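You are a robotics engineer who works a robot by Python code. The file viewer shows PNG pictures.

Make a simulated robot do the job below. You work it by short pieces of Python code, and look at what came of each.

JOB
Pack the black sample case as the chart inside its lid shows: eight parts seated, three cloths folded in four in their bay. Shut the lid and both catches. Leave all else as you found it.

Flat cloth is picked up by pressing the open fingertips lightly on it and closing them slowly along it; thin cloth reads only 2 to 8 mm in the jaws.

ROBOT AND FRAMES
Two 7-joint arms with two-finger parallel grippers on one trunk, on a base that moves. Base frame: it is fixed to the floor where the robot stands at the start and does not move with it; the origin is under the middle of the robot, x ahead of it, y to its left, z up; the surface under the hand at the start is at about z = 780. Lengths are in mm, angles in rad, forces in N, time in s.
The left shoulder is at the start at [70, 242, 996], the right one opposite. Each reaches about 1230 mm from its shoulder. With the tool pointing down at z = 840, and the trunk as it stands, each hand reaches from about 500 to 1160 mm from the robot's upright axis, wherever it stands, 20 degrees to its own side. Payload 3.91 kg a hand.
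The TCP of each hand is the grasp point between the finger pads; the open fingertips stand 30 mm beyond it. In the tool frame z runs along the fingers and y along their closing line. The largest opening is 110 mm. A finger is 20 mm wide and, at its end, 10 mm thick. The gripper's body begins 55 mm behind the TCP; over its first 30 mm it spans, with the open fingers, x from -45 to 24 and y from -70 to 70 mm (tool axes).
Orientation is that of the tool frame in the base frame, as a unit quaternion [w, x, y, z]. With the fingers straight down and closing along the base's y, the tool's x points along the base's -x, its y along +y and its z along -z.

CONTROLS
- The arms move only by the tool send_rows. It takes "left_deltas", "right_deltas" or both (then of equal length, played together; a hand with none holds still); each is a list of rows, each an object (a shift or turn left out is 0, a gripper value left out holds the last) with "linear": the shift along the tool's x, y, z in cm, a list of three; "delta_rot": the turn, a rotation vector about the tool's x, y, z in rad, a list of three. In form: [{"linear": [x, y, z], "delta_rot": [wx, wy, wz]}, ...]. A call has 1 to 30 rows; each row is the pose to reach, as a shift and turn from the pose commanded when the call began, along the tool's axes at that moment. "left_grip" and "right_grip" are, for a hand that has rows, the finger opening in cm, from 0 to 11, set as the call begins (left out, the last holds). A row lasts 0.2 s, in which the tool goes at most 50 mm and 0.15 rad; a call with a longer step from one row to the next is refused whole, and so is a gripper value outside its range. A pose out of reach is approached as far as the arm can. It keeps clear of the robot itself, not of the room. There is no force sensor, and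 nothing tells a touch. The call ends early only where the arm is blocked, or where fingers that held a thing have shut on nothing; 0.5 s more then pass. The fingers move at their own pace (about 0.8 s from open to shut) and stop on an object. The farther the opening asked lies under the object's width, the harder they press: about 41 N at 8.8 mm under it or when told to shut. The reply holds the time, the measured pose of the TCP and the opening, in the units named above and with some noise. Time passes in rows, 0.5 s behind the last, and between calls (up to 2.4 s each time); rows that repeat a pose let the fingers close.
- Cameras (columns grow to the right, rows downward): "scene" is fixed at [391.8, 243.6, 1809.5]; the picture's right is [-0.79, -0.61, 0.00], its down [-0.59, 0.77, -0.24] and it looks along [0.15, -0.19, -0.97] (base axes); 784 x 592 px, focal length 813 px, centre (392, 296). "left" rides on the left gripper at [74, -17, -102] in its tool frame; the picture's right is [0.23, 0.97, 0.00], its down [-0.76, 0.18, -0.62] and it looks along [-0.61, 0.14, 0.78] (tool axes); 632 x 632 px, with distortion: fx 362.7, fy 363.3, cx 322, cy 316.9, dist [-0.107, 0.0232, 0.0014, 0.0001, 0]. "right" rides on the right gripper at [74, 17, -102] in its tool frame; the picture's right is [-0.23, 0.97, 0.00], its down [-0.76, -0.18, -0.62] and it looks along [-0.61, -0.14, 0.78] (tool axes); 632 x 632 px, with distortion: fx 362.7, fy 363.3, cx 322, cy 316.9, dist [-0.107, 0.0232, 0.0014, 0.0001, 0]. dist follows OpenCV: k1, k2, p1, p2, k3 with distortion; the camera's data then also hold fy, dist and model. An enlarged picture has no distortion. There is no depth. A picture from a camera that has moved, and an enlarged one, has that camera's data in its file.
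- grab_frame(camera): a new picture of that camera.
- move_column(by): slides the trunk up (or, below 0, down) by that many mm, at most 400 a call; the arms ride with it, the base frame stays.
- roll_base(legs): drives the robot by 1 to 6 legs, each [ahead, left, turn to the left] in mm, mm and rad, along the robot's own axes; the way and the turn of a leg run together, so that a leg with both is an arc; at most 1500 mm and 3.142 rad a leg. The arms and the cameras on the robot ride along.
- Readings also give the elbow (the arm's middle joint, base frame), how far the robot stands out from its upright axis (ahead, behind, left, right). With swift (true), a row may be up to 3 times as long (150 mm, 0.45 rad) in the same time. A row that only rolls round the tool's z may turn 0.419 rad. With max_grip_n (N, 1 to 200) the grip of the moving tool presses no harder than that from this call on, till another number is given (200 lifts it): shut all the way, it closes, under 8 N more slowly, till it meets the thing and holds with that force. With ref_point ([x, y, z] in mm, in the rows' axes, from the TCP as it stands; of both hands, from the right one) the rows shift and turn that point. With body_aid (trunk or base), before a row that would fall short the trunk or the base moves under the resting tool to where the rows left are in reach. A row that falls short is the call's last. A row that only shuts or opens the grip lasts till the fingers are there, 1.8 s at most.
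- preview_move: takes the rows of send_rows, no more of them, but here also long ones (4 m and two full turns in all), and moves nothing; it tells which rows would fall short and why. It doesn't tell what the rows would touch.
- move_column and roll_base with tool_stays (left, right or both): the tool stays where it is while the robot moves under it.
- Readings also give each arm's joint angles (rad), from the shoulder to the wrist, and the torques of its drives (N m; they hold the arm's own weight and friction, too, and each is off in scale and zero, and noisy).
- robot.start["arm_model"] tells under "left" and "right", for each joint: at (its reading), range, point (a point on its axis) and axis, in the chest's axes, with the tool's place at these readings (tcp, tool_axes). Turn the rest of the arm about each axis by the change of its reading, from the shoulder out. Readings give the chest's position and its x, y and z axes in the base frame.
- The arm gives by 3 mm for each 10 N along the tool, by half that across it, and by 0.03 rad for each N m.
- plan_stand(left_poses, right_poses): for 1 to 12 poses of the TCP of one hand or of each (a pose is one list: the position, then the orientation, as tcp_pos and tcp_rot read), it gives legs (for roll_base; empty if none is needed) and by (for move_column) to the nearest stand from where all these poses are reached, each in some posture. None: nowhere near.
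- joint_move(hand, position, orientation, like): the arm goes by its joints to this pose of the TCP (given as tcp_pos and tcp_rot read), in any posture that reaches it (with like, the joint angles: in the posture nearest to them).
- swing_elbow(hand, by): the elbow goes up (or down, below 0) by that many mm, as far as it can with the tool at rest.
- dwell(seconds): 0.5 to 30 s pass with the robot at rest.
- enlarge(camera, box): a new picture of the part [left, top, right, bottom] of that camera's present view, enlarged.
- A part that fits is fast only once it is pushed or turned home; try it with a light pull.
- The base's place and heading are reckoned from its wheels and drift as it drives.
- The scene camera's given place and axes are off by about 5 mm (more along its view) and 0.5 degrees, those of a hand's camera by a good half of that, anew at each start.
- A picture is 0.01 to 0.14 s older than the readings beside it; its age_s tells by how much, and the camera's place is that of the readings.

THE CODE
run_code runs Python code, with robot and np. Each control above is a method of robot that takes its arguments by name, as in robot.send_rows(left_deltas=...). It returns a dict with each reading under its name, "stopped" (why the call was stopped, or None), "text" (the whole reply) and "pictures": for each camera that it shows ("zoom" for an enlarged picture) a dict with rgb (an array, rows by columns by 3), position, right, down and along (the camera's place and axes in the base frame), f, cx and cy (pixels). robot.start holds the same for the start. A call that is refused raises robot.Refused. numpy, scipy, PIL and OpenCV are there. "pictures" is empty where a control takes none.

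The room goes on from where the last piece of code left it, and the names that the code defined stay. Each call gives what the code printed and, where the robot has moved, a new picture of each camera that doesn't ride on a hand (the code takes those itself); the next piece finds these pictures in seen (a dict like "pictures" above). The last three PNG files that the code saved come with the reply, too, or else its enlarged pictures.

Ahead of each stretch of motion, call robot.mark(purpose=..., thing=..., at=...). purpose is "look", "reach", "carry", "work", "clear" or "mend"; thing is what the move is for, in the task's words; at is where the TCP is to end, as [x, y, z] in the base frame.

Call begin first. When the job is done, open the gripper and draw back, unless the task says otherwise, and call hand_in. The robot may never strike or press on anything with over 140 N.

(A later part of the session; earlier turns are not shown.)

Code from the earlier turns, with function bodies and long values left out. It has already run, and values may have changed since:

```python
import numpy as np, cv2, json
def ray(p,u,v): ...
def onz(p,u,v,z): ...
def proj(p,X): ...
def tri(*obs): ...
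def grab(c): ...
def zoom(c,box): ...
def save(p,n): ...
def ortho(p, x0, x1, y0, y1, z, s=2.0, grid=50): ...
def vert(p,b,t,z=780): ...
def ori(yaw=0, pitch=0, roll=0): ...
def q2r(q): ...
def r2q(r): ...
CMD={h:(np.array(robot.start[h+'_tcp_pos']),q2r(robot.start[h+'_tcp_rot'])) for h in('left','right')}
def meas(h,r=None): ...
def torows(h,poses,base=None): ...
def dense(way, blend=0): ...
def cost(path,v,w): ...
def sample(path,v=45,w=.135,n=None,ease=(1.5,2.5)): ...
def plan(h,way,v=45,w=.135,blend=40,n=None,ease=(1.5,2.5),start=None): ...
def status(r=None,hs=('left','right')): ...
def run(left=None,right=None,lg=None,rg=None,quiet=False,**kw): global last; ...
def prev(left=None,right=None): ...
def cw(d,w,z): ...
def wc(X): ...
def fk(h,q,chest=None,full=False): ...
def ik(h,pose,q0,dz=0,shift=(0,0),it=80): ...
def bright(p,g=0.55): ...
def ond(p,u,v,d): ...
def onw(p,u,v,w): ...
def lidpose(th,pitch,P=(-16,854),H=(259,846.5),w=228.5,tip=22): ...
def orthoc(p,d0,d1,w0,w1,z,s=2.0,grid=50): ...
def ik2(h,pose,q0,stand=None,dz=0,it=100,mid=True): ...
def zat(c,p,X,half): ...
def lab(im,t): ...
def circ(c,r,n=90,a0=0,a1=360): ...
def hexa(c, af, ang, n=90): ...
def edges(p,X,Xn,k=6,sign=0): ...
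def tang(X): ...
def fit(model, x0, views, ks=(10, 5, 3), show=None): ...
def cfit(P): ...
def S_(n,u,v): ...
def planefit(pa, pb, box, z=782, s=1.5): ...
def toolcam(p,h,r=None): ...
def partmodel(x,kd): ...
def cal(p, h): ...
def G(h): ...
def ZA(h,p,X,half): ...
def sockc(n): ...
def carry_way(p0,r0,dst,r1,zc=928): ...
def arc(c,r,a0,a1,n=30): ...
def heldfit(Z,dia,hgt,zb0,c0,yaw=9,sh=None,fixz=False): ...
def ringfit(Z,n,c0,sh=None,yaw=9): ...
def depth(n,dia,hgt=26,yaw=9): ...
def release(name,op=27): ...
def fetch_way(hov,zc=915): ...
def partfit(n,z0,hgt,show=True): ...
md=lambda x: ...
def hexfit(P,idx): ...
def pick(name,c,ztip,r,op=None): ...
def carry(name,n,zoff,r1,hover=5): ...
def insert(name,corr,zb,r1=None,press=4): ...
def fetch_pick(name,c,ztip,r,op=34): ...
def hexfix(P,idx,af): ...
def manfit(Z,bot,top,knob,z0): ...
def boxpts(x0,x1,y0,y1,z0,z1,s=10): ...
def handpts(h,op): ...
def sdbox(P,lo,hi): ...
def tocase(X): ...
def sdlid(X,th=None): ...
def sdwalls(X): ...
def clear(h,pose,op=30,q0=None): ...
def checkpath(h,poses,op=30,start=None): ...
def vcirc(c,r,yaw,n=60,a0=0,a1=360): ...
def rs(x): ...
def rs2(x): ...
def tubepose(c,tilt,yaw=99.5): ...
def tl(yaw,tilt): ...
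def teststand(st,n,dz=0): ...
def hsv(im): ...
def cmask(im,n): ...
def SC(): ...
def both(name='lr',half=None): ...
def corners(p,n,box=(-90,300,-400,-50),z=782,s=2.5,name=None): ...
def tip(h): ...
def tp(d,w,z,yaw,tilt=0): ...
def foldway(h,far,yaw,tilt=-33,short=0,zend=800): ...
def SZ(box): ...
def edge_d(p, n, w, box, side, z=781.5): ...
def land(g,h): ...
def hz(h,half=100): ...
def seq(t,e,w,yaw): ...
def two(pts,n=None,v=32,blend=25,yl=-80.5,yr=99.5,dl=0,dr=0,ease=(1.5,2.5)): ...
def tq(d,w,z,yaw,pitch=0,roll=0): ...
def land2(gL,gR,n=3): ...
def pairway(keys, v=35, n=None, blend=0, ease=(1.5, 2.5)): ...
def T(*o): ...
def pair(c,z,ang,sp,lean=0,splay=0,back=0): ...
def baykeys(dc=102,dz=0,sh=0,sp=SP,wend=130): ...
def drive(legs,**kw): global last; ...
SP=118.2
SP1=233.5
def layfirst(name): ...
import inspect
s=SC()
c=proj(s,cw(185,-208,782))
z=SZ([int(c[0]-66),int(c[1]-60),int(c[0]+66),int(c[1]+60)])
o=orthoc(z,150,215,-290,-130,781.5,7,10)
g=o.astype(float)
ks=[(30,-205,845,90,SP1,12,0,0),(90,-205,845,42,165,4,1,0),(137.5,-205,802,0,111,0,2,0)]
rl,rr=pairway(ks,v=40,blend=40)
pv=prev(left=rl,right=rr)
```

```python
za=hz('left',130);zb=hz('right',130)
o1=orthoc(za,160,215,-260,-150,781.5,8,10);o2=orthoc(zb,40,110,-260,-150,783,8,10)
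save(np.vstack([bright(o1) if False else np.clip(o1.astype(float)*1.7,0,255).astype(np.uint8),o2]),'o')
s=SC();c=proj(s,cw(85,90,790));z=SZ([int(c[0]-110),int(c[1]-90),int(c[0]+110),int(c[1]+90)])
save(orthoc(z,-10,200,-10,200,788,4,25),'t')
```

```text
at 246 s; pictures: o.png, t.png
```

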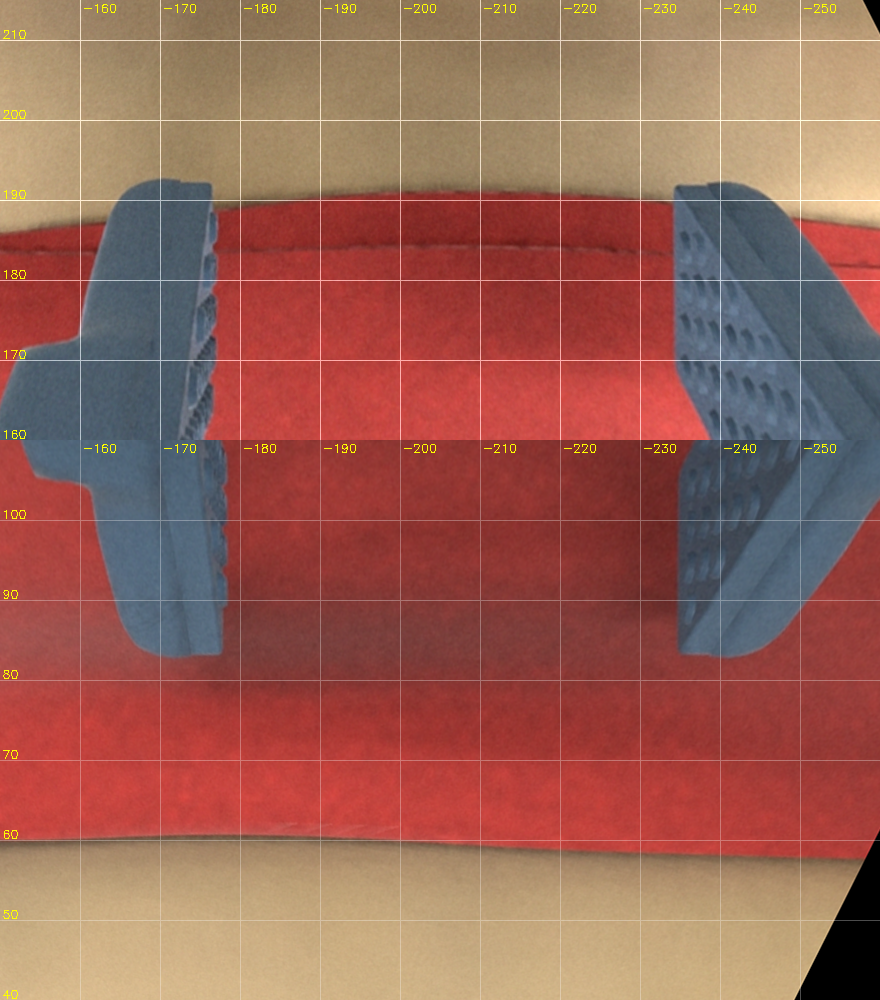

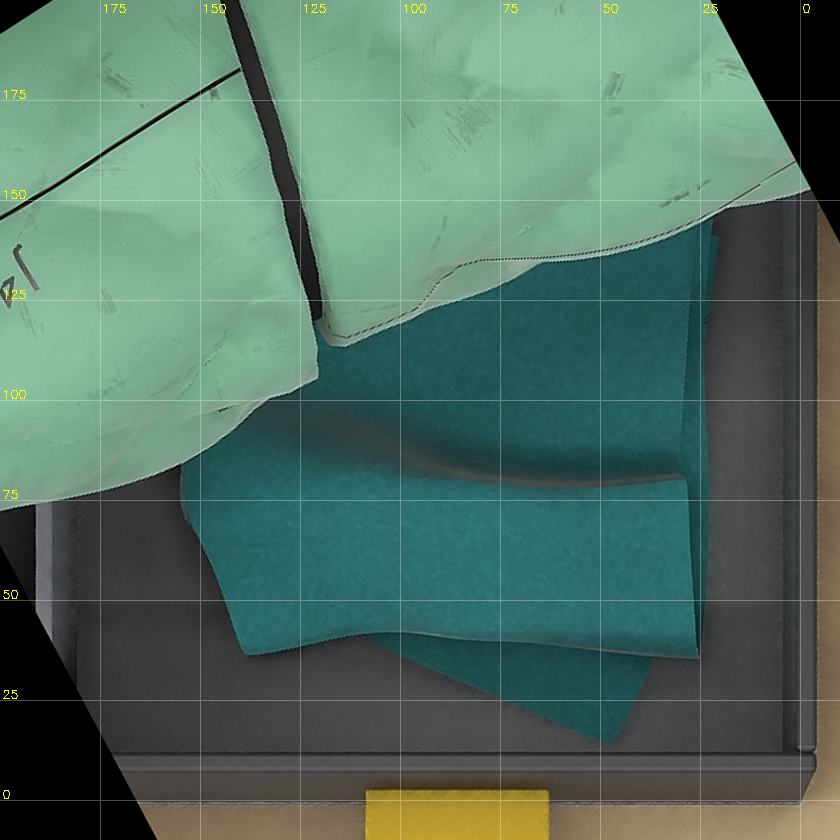

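```python
gR0=tq(84,-205,780.6,9.5,1);gR1=tq(76,-205,780.4,9.5,1)
print(wc(CMD['right'][0]),np.round(CMD['right'][1].as_matrix(),3),np.round(gR0[1].as_matrix(),3))
gLh=tq(191,-205,790,-170.5,1)
print(np.round(CMD['left'][1].as_matrix(),3),np.round(gLh[1].as_matrix(),3))
```

```text
[  81. -205.  832.] [[-0.986 -0.165  0.034]
 [-0.165  0.986  0.006]
 [-0.035 -0.    -0.999]] [[-0.986 -0.165  0.017]
 [-0.165  0.986  0.003]
 [-0.017  0.    -1.   ]]
[[ 0.986  0.165 -0.034]
 [ 0.165 -0.986 -0.006]
 [-0.035 -0.    -0.999]] [[ 0.986  0.165 -0.017]
 [ 0.165 -0.986 -0.003]
 [-0.017  0.    -1.   ]]
at 246 s; pictures: none, as the robot has not moved
```

```python
rr=plan('right',[(gR0[0]+[0,0,6],gR0[1])],n=2,ease=(1,1))+[(gR0[0]+[0,0,2],gR0[1]),gR0]+plan('right',[gR1],n=3,ease=(1,1),start=gR0)
rl=plan('left',[gLh],n=6)
robot.mark(purpose='work',thing='red cloth',at=gR1[0].tolist())
run(left=rl,right=rr)
za=hz('left',130);zb=hz('right',130)
def edges():
    za=hz('left',130);zb=hz('right',130)
    o1=orthoc(za,160,215,-260,-150,781.5,8,10);o2=orthoc(zb,40,110,-260,-150,783,8,10)
    save(np.vstack([np.clip(o1.astype(float)*1.7,0,255).astype(np.uint8),o2]),'o');save(np.hstack([za['rgb'],zb['rgb']]),'lr');return za,zb
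za,zb=edges()
```

```text
left [745.1  38.9 819.4] err [ 0.4  1.1 -0.6] rerr 0.003 grip 48.0 q [ 1.71  0.43 -1.69  1.69  1.7  -1.49 -1.88] elb [477.0, 464.0, 1053.0]
right [631.1  19.7 812.1] err [0.8 1.1 1.7] rerr 0.009 grip 48.0 q [ 1.6   0.61 -1.56  2.04  1.57 -1.58  1.43] elb [591.0, -482.0, 1001.0]
at 247 s; pictures: scene, o.png, lr.png
```

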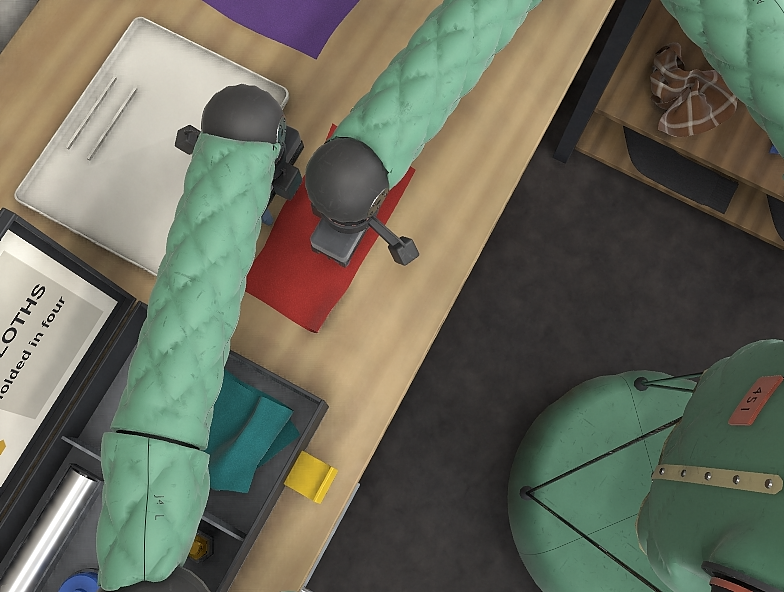

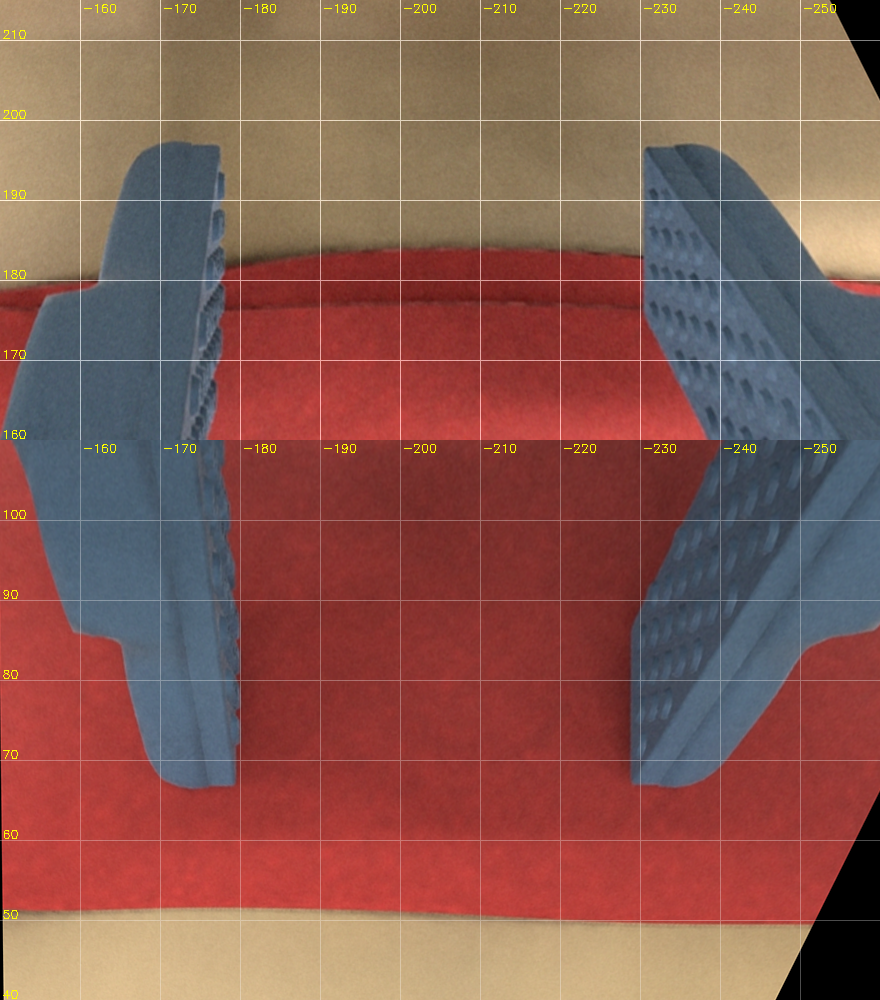

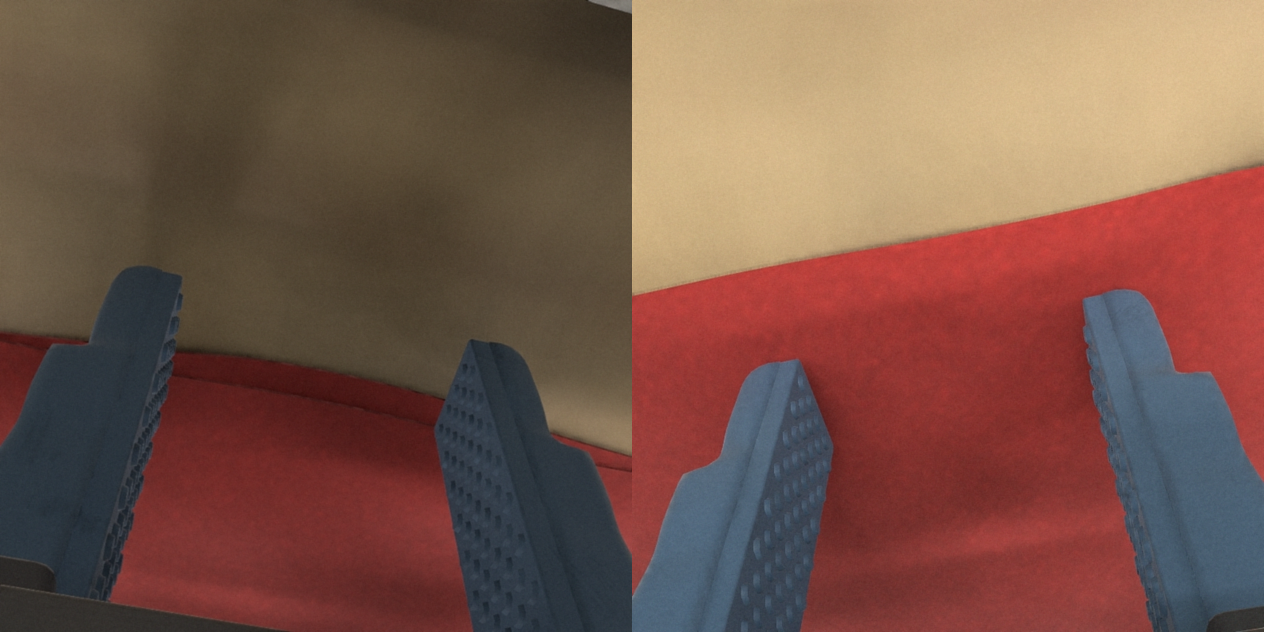

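```python
gL=tq(187.8,-205,779.2,-170.5,1);gR2=tq(68.5,-205,781.1,9.5,1)
rl=[(gL[0]+[0,0,5.5],gL[1]),(gL[0]+[0,0,2],gL[1]),gL]
rr=[CMD['right']]*3+plan('right',[gR2],n=3,ease=(1,1))
robot.mark(purpose='work',thing='red cloth',at=gR2[0].tolist())
run(left=rl,right=rr)
za,zb=edges()
```

```text
left [741.7  38.4 811. ] err [0.1 1.1 1.8] rerr 0.005 grip 48.0 q [ 1.7   0.43 -1.69  1.7   1.69 -1.49 -1.88] elb [477.0, 465.0, 1047.0]
right [623.7  18.6 812.2] err [0.8 1.2 1.1] rerr 0.01 grip 48.0 q [ 1.6   0.61 -1.56  2.06  1.57 -1.58  1.44] elb [591.0, -483.0, 1001.0]
at 249 s; pictures: scene, o.png, lr.png
```

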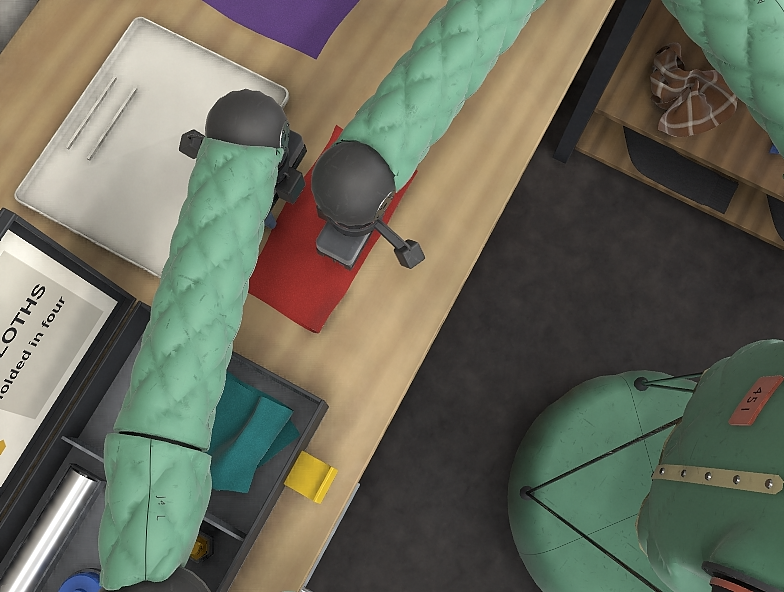

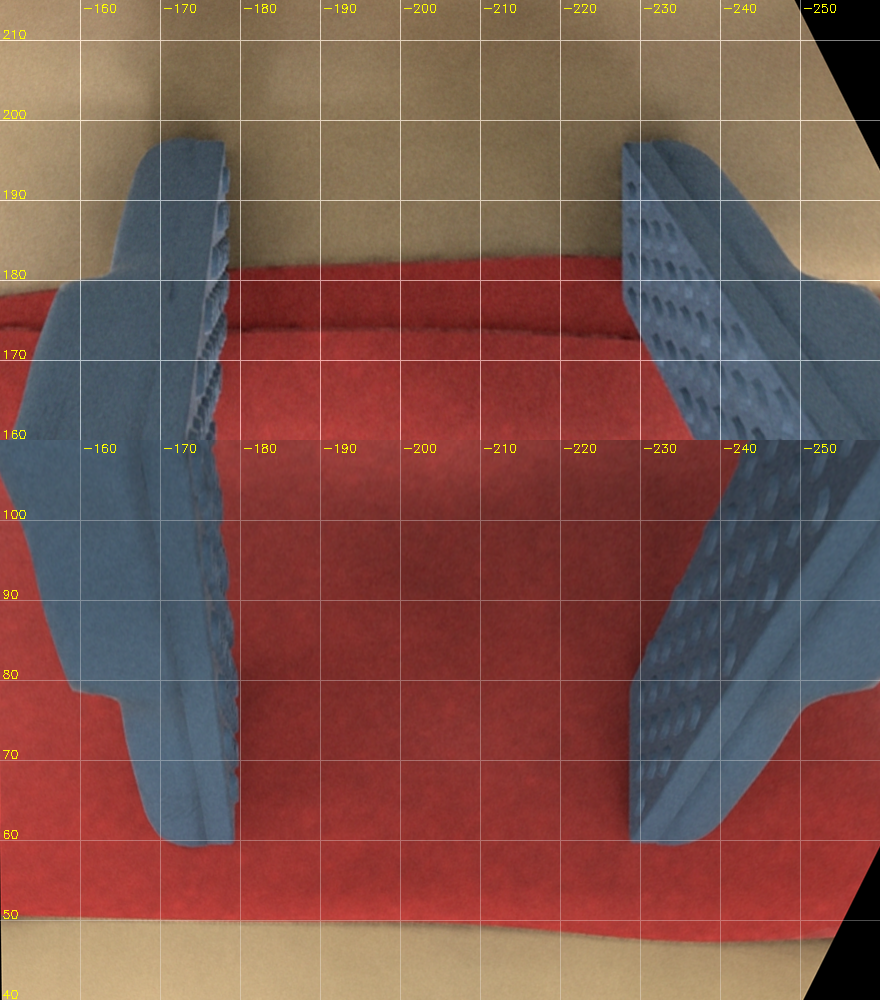

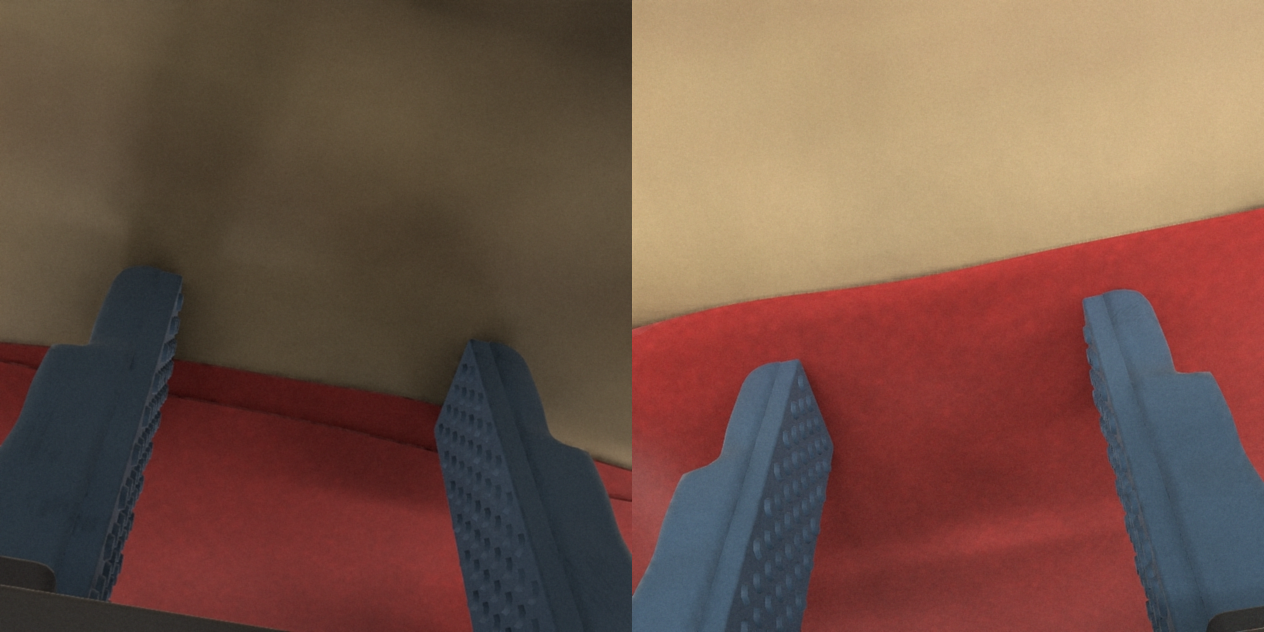

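```python
gL=tq(184.8,-205,779.2,-170.5,1);gR=tq(62.8,-205,780.2,9.5,1)
def hop(h,g,up=5):
    c=CMD[h];return [(c[0]+[0,0,up],c[1]),(g[0]+[0,0,up+.5],g[1]),(g[0]+[0,0,2.3],g[1]),g]
robot.mark(purpose='reach',thing='red cloth',at=gL[0].tolist())
run(left=hop('left',gL),right=hop('right',gR))
za,zb=edges()
```

```text
left [738.2  38.2 811.5] err [-0.4  1.4  2.3] rerr 0.003 grip 48.0 q [ 1.7   0.43 -1.7   1.71  1.68 -1.48 -1.87] elb [476.0, 467.0, 1051.0]
right [617.2  17.2 811.9] err [-0.1  0.7  1.7] rerr 0.007 grip 48.0 q [ 1.59  0.61 -1.56  2.07  1.56 -1.58  1.45] elb [590.0, -485.0, 1002.0]
at 250 s; pictures: scene, o.png, lr.png
```

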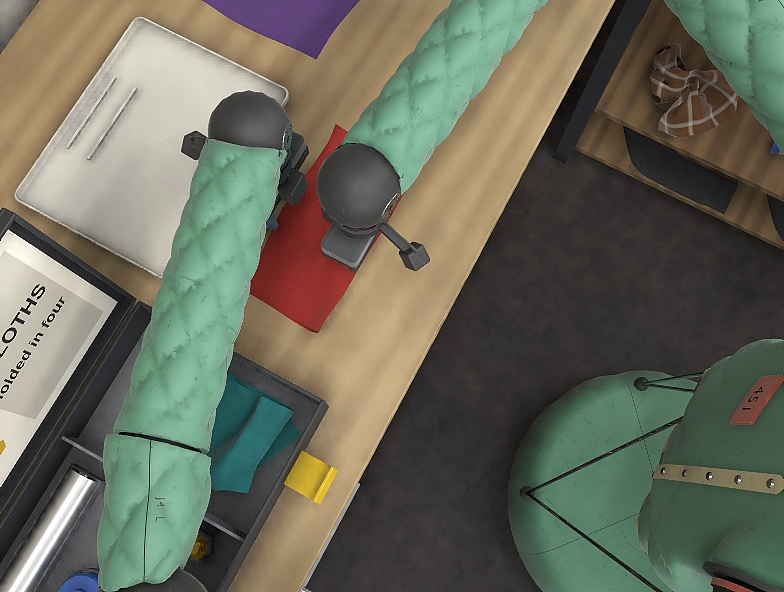

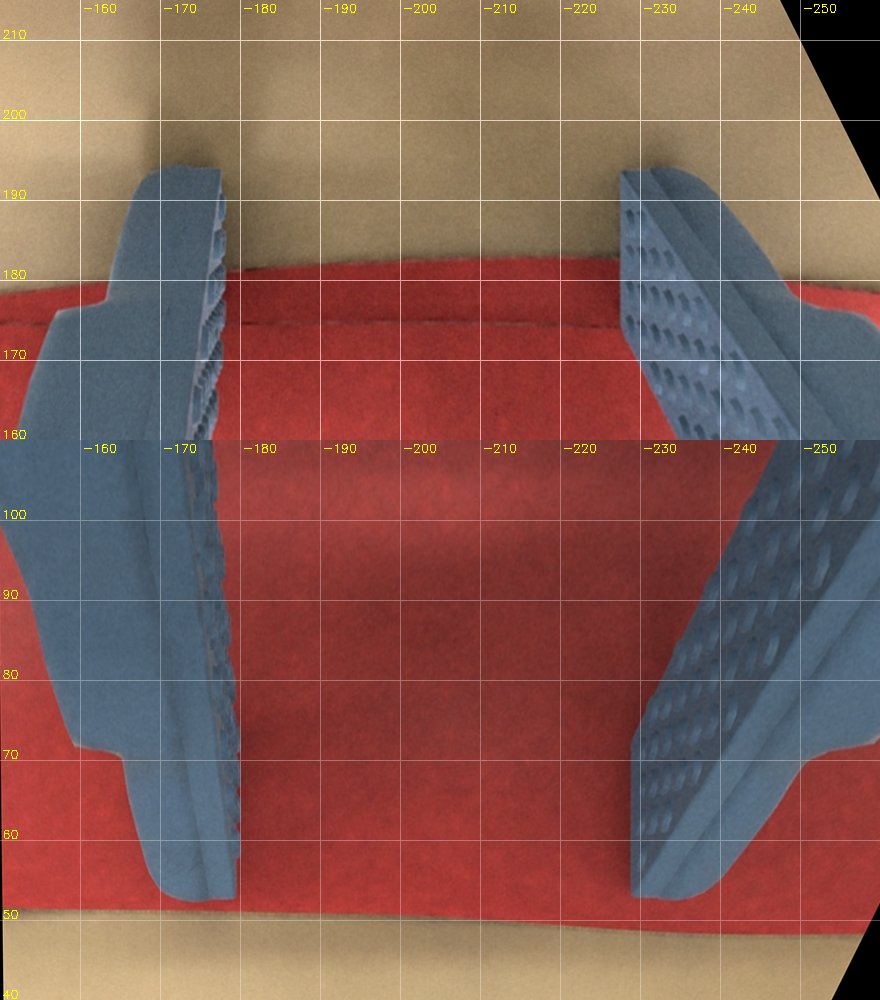

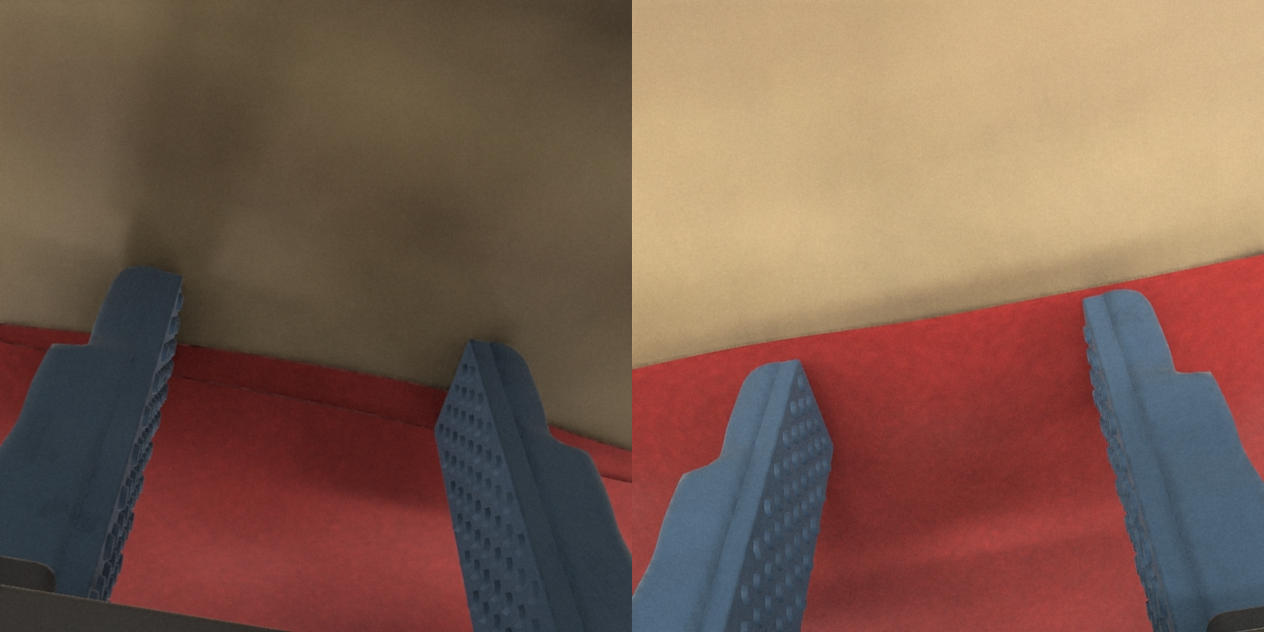

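```python
gL=tq(185.8,-205,779.2,-170.5,1)
robot.mark(purpose='reach',thing='red cloth',at=gL[0].tolist())
run(left=[gL],right=[gR],lg=0,rg=0,max_grip_n=35)
a,b=both('lr',130)
```

```text
left [739.1  37.6 811.1] err [-0.5  0.7  1.9] rerr 0.008 grip 1.8 q [ 1.7   0.43 -1.7   1.7   1.69 -1.49 -1.87] elb [477.0, 465.0, 1051.0]
right [618.3  17.3 812.1] err [1.  0.8 1.9] rerr 0.009 grip 1.8 q [ 1.59  0.61 -1.56  2.07  1.56 -1.58  1.45] elb [590.0, -486.0, 1001.0]
at 252 s; pictures: scene, lr.png
```

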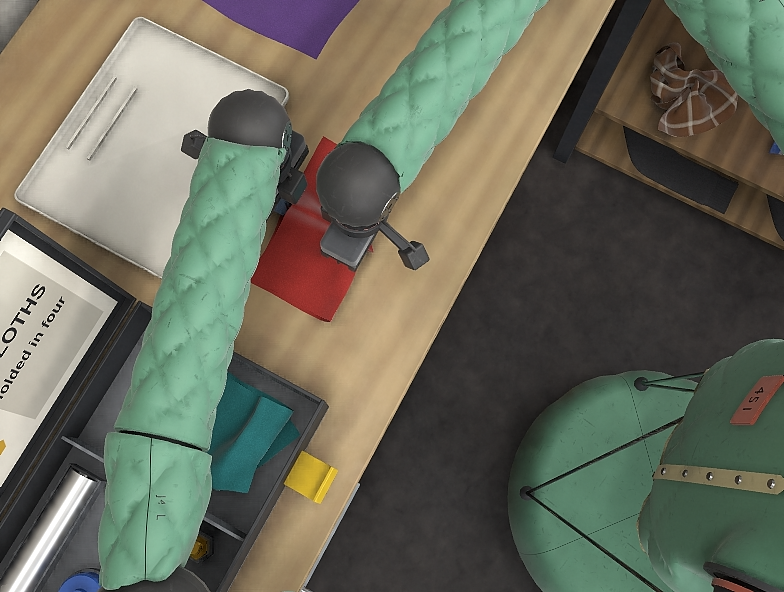

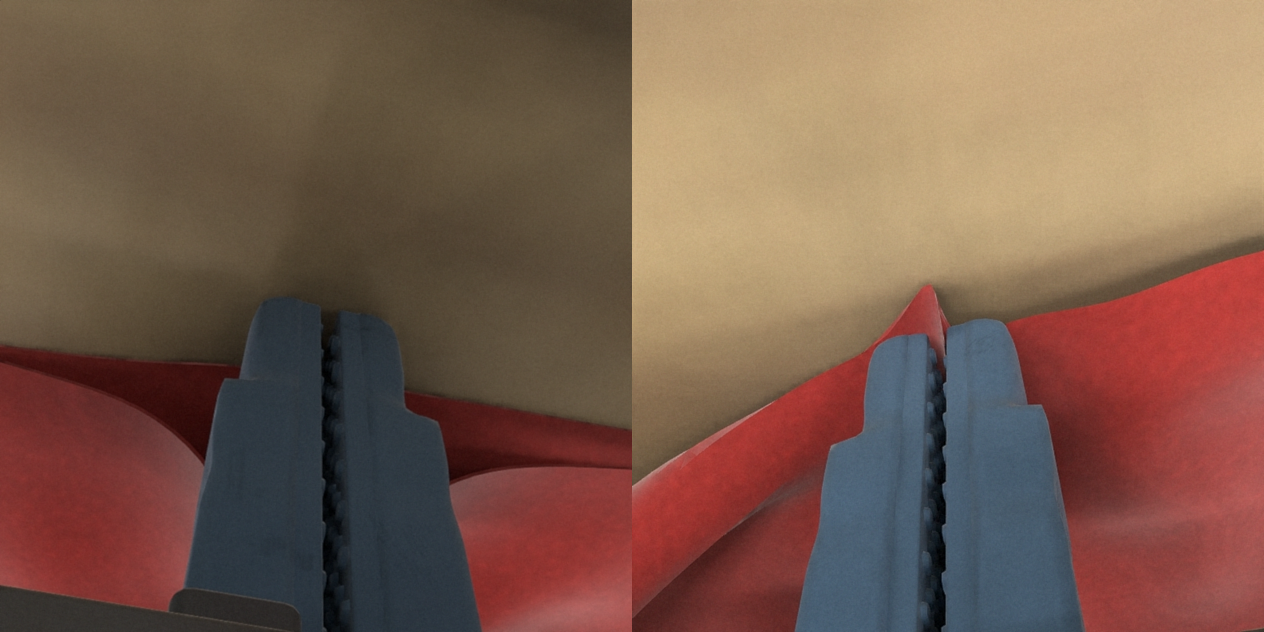

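```python
SPr=123.0
k0=(124.3,-205,779.7,0,SPr,0,1,0)
kA=(111,-80,912,0,SPr,0,1,0)
rl,rr=pairway([k0,(124.3,-205,912,0,SPr,0,1,0),kA],v=28,blend=30,ease=(2.5,2.5));print(len(rl))
pv=prev(left=rl,right=rr)
if 'every row' in pv['text']:
    robot.mark(purpose='carry',thing='red cloth',at=rl[-1][0].tolist())
    run(left=rl,right=rr)
    a,b=both('lr')
```

```text
12
every row is in reach
left [705.5 159.9 941.1] err [-0.4  1.9 -0.9] rerr 0.008 grip 1.8 q [ 1.83  0.64 -1.62  1.8   1.81 -1.64 -1.98] elb [399.0, 556.0, 1104.0]
right [584.3 139.6 942.5] err [0.8 2.1 0.5] rerr 0.005 grip 1.8 q [ 1.75  0.37 -1.47  1.93  1.75 -1.66  1.57] elb [615.0, -360.0, 1084.0]
at 256 s; pictures: scene, lr.png
```

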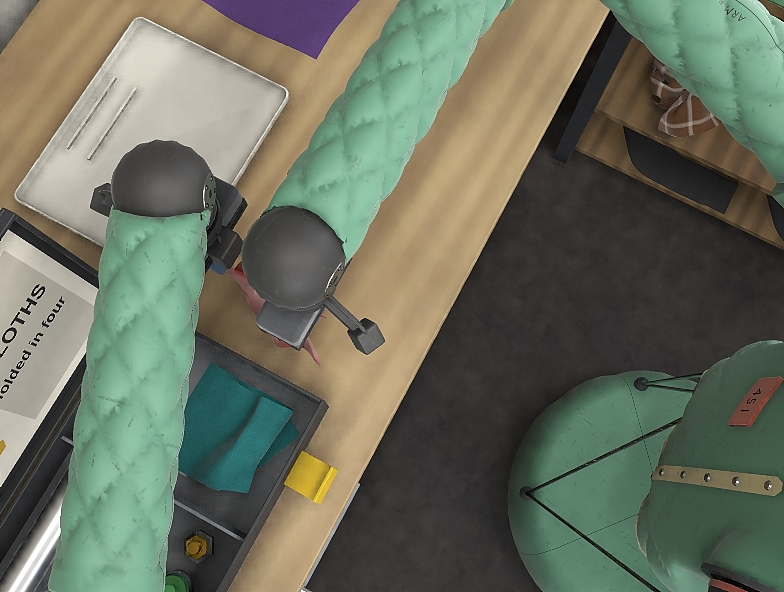

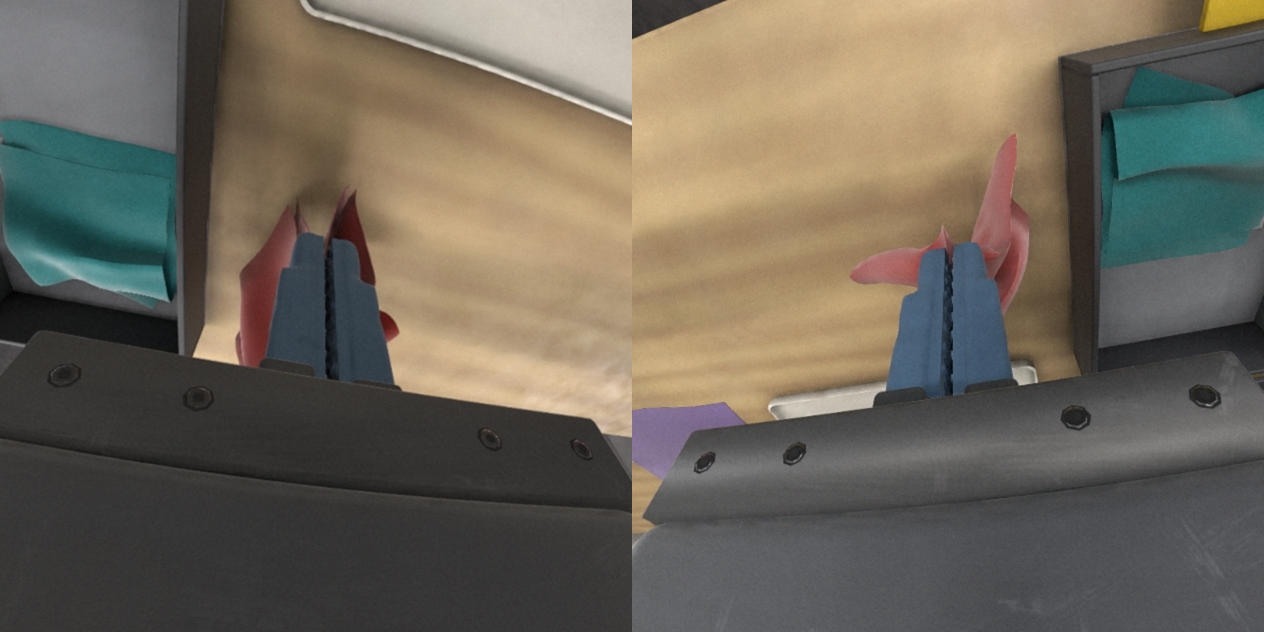

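```python
za=hz('left',130);zb=hz('right',130);save(np.hstack([za['rgb'],zb['rgb']]),'lr')
z=SZ([205,240,365,380]);save(z,'z')
```

```text
at 256 s; pictures: lr.png, z.png
```

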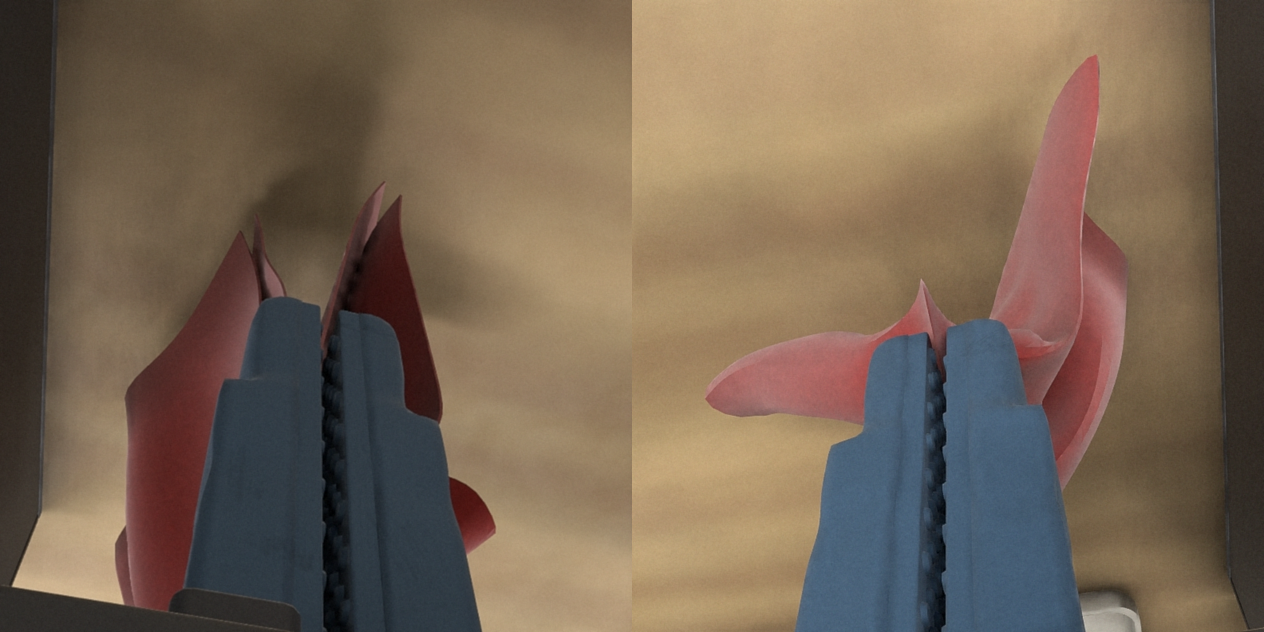

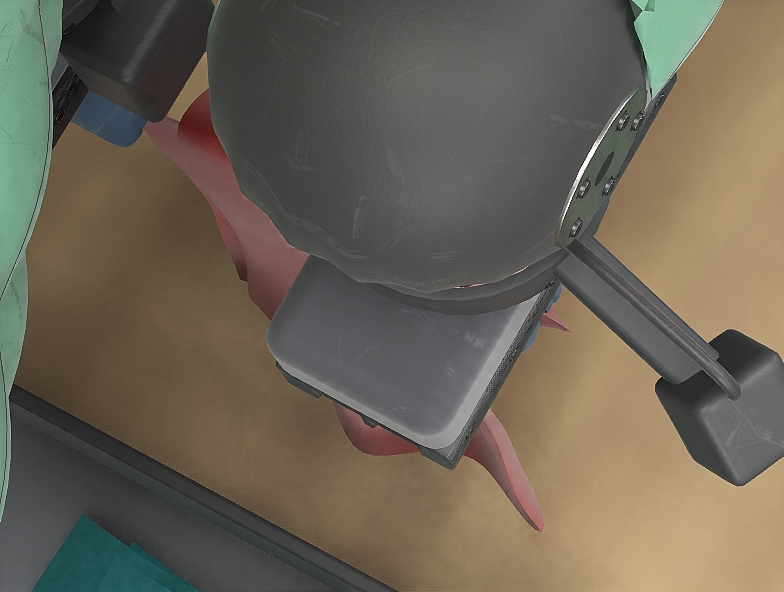

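```python
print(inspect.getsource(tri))
print('upper near corner',wc(tri([(zb,462,57),(z,541,531)])[0]) if False else tri([(zb,462,57),(z,541,531)]))
```

```text
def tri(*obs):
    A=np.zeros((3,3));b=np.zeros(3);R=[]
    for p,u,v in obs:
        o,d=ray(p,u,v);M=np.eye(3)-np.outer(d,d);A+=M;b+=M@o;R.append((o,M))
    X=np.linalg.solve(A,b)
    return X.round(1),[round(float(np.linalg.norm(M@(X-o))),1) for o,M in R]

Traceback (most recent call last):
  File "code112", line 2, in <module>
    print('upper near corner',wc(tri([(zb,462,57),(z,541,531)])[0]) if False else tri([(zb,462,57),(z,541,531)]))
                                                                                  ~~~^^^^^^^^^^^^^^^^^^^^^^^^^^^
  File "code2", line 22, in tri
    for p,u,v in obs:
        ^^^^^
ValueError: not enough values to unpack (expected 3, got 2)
at 256 s; pictures: none, as the robot has not moved
```

```python
X,e=tri((zb,462,57),(z,541,531));print('upper near',wc(X),e)
for zz in (800,810,820,830):
    print(zz,'lower near',wc(onz(zb,75,398,zz)),'far corners',[wc(onz(za,u,v,zz))[:2] for u,v in((241,232),(258,214),(384,182),(401,195))])
X,e=tri((zb,460,218),(z,352,450));print('bulge',wc(X),e)
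```

```text
upper near [ 28.9 -36.6 819.1] [0.6, 0.6]
800 lower near [ 108.6 -175.2  800. ] far corners [array([143.5, -59.1]), array([150., -63.]), array([167.3, -96.2]), array([ 164.9, -102. ])]
810 lower near [ 102.9 -170.4  810. ] far corners [array([147.8, -59.2]), array([154. , -62.9]), array([170.6, -94.7]), array([ 168.3, -100.2])]
820 lower near [  97.3 -165.6  820. ] far corners [array([152. , -59.2]), array([158. , -62.8]), array([173.9, -93.2]), array([171.7, -98.5])]
830 lower near [  91.7 -160.9  830. ] far corners [array([156.3, -59.3]), array([162. , -62.7]), array([177.2, -91.7]), array([175.1, -96.8])]
bulge [105.3 -37.1 737.1] [3.4, 3.4]
at 256 s; pictures: none, as the robot has not moved
```

```python
KS=baykeys(dc=105,dz=10,sp=SPr)
rl,rr=pairway([kA]+KS,v=20,blend=25)
checkpath('left',rl,5);checkpath('right',rr,5)
kM=(105,78,866,0,SPr,16,1,5)
rl,rr=pairway([kA,KS[0],kM],v=20,blend=25,ease=(1.5,1.5));print(len(rl))
pv=prev(left=rl,right=rr)
```

```text
rows 15 min lid/arm/wall [12. 75. 20.] at [14 14 14] ik 0.001 q end [ 1.62  1.1  -1.58  1.9   1.77 -1.32 -2.34]
rows 15 min lid/arm/wall [183. 204.  18.] at [14 13 14] ik 0.001 q end [ 1.74 -0.15 -1.69  1.51  1.66 -1.76  1.62]
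11
every row is in reach
at 256 s; pictures: scene
```

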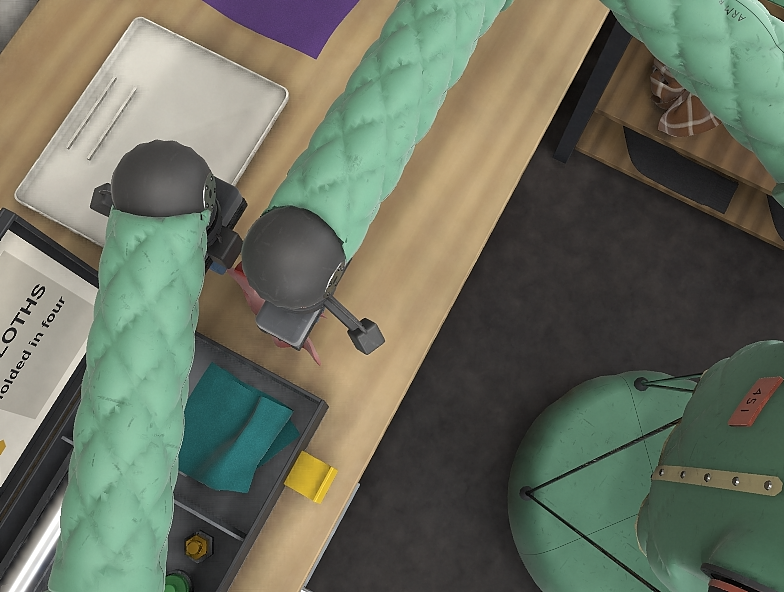

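```python
robot.mark(purpose='carry',thing='red cloth',at=rl[-1][0].tolist())
run(left=rl,right=rr)
a,b=both('lr',200)
```

```text
left [669.3 322.7 894.1] err [-0.6  2.1 -0.7] rerr 0.008 grip 1.8 q [ 1.72  1.01 -1.57  1.92  1.79 -1.4  -2.22] elb [252.0, 679.0, 1036.0]
right [548.3 302.2 895.1] err [0.7 2.1 0.4] rerr 0.004 grip 1.8 q [ 1.84 -0.03 -1.66  1.65  1.73 -1.74  1.63] elb [594.0, -148.0, 1129.0]
at 259 s; pictures: scene, lr.png
```

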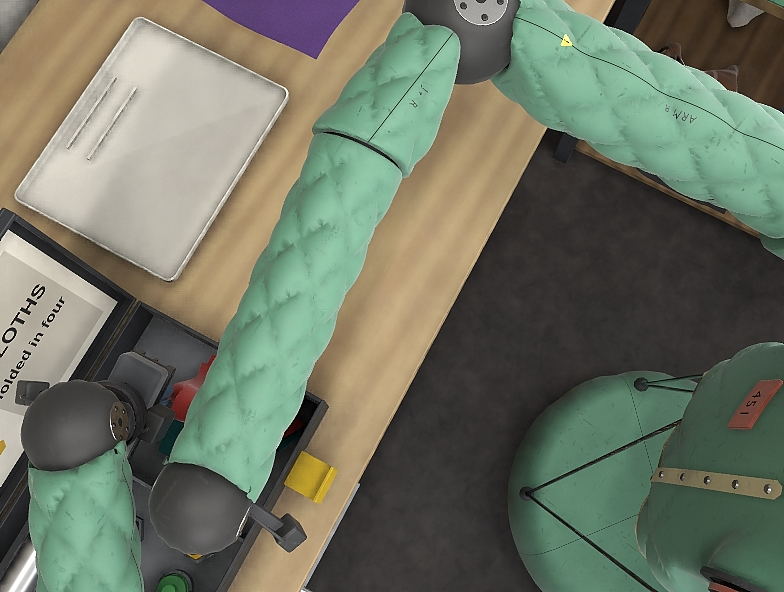

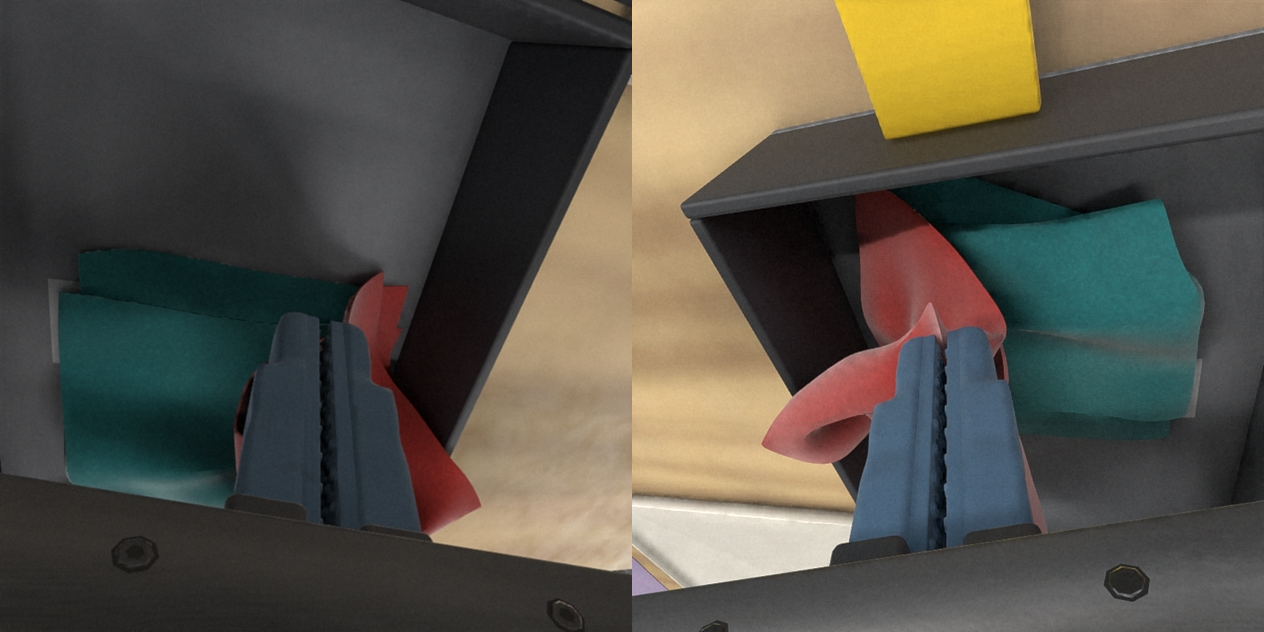

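```python
KE=(105,137,808,0,SPr,18,1,5)
rl,rr=pairway([kM,(105,118,834,0,SPr,18,1,5),KE],v=18,blend=25,ease=(1.5,2.5));print(len(rl))
checkpath('left',rl,22);checkpath('right',rr,22)
pv=prev(left=rl,right=rr)
if 'every row' in pv['text']:
    robot.mark(purpose='carry',thing='red cloth',at=rl[-1][0].tolist())
    run(left=rl,right=rr)
    a,b=both('lr',240)
```

```text
7
rows 7 min lid/arm/wall [12. 75.  5.] at [5 5 6] ik 0.001 q end [ 1.63  1.1  -1.59  1.89  1.78 -1.32 -2.35]
rows 7 min lid/arm/wall [183. 204.   5.] at [6 5 6] ik 0.001 q end [ 1.78 -0.16 -1.72  1.5   1.7  -1.72  1.61]
every row is in reach
left [659.5 381.8 835.9] err [-0.5  2.1 -0.6] rerr 0.004 grip 1.8 q [ 1.64  1.1  -1.58  1.91  1.77 -1.33 -2.34] elb [208.0, 700.0, 1008.0]
right [538.8 361.4 836. ] err [ 1.1  2.2 -0.4] rerr 0.003 grip 1.8 q [ 1.78 -0.16 -1.71  1.52  1.7  -1.72  1.62] elb [579.0, -81.0, 1096.0]
at 261 s; pictures: scene, lr.png
```

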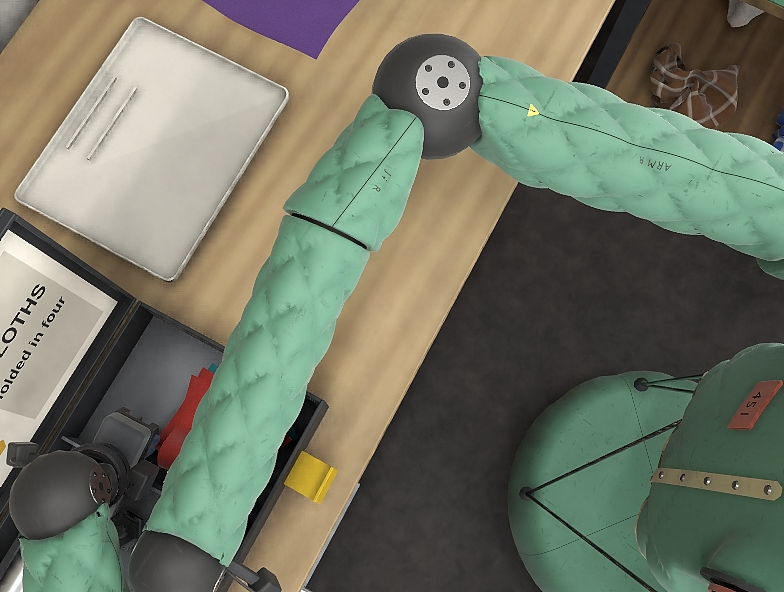

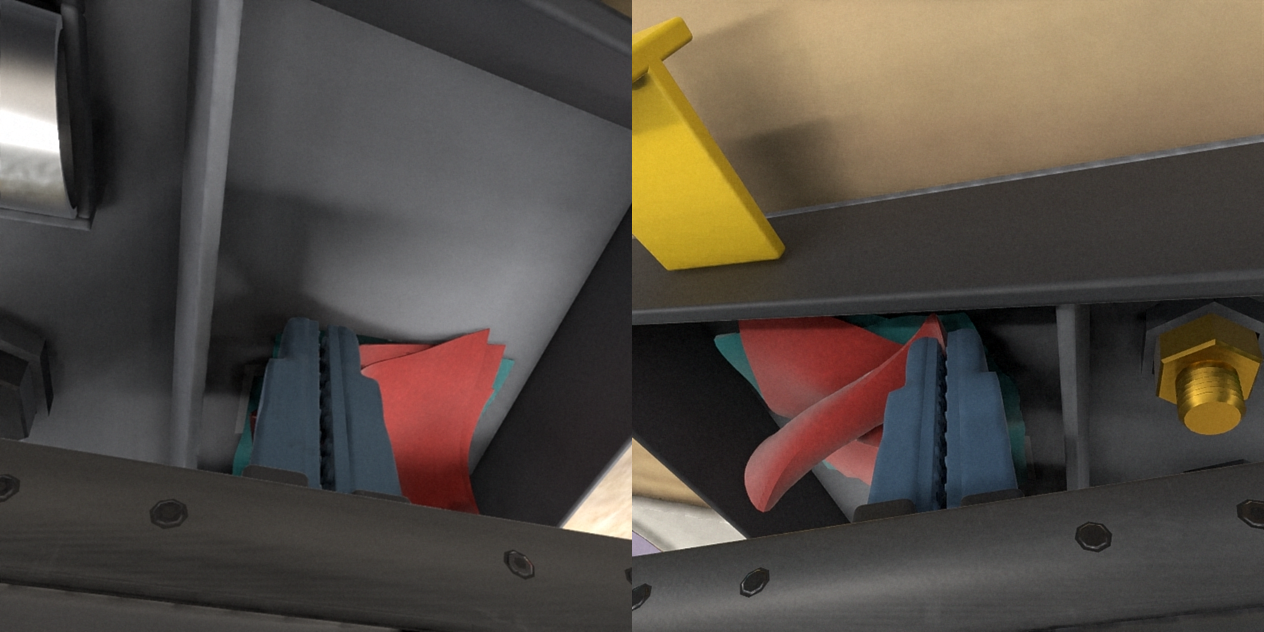

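```python
zb=cal(zoom('right',[130,230,410,440]),'right');za=cal(zoom('left',[230,200,510,410]),'left')
save(bright(zb) if False else np.clip(zb['rgb'].astype(float)*1.3,0,255).astype(np.uint8),'zr');save(np.clip(za['rgb'].astype(float)*1.3,0,255).astype(np.uint8),'zl')
z=SZ([140,350,330,500]);save(z,'z')
```

```text
at 261 s; pictures: zr.png, zl.png, z.png
```

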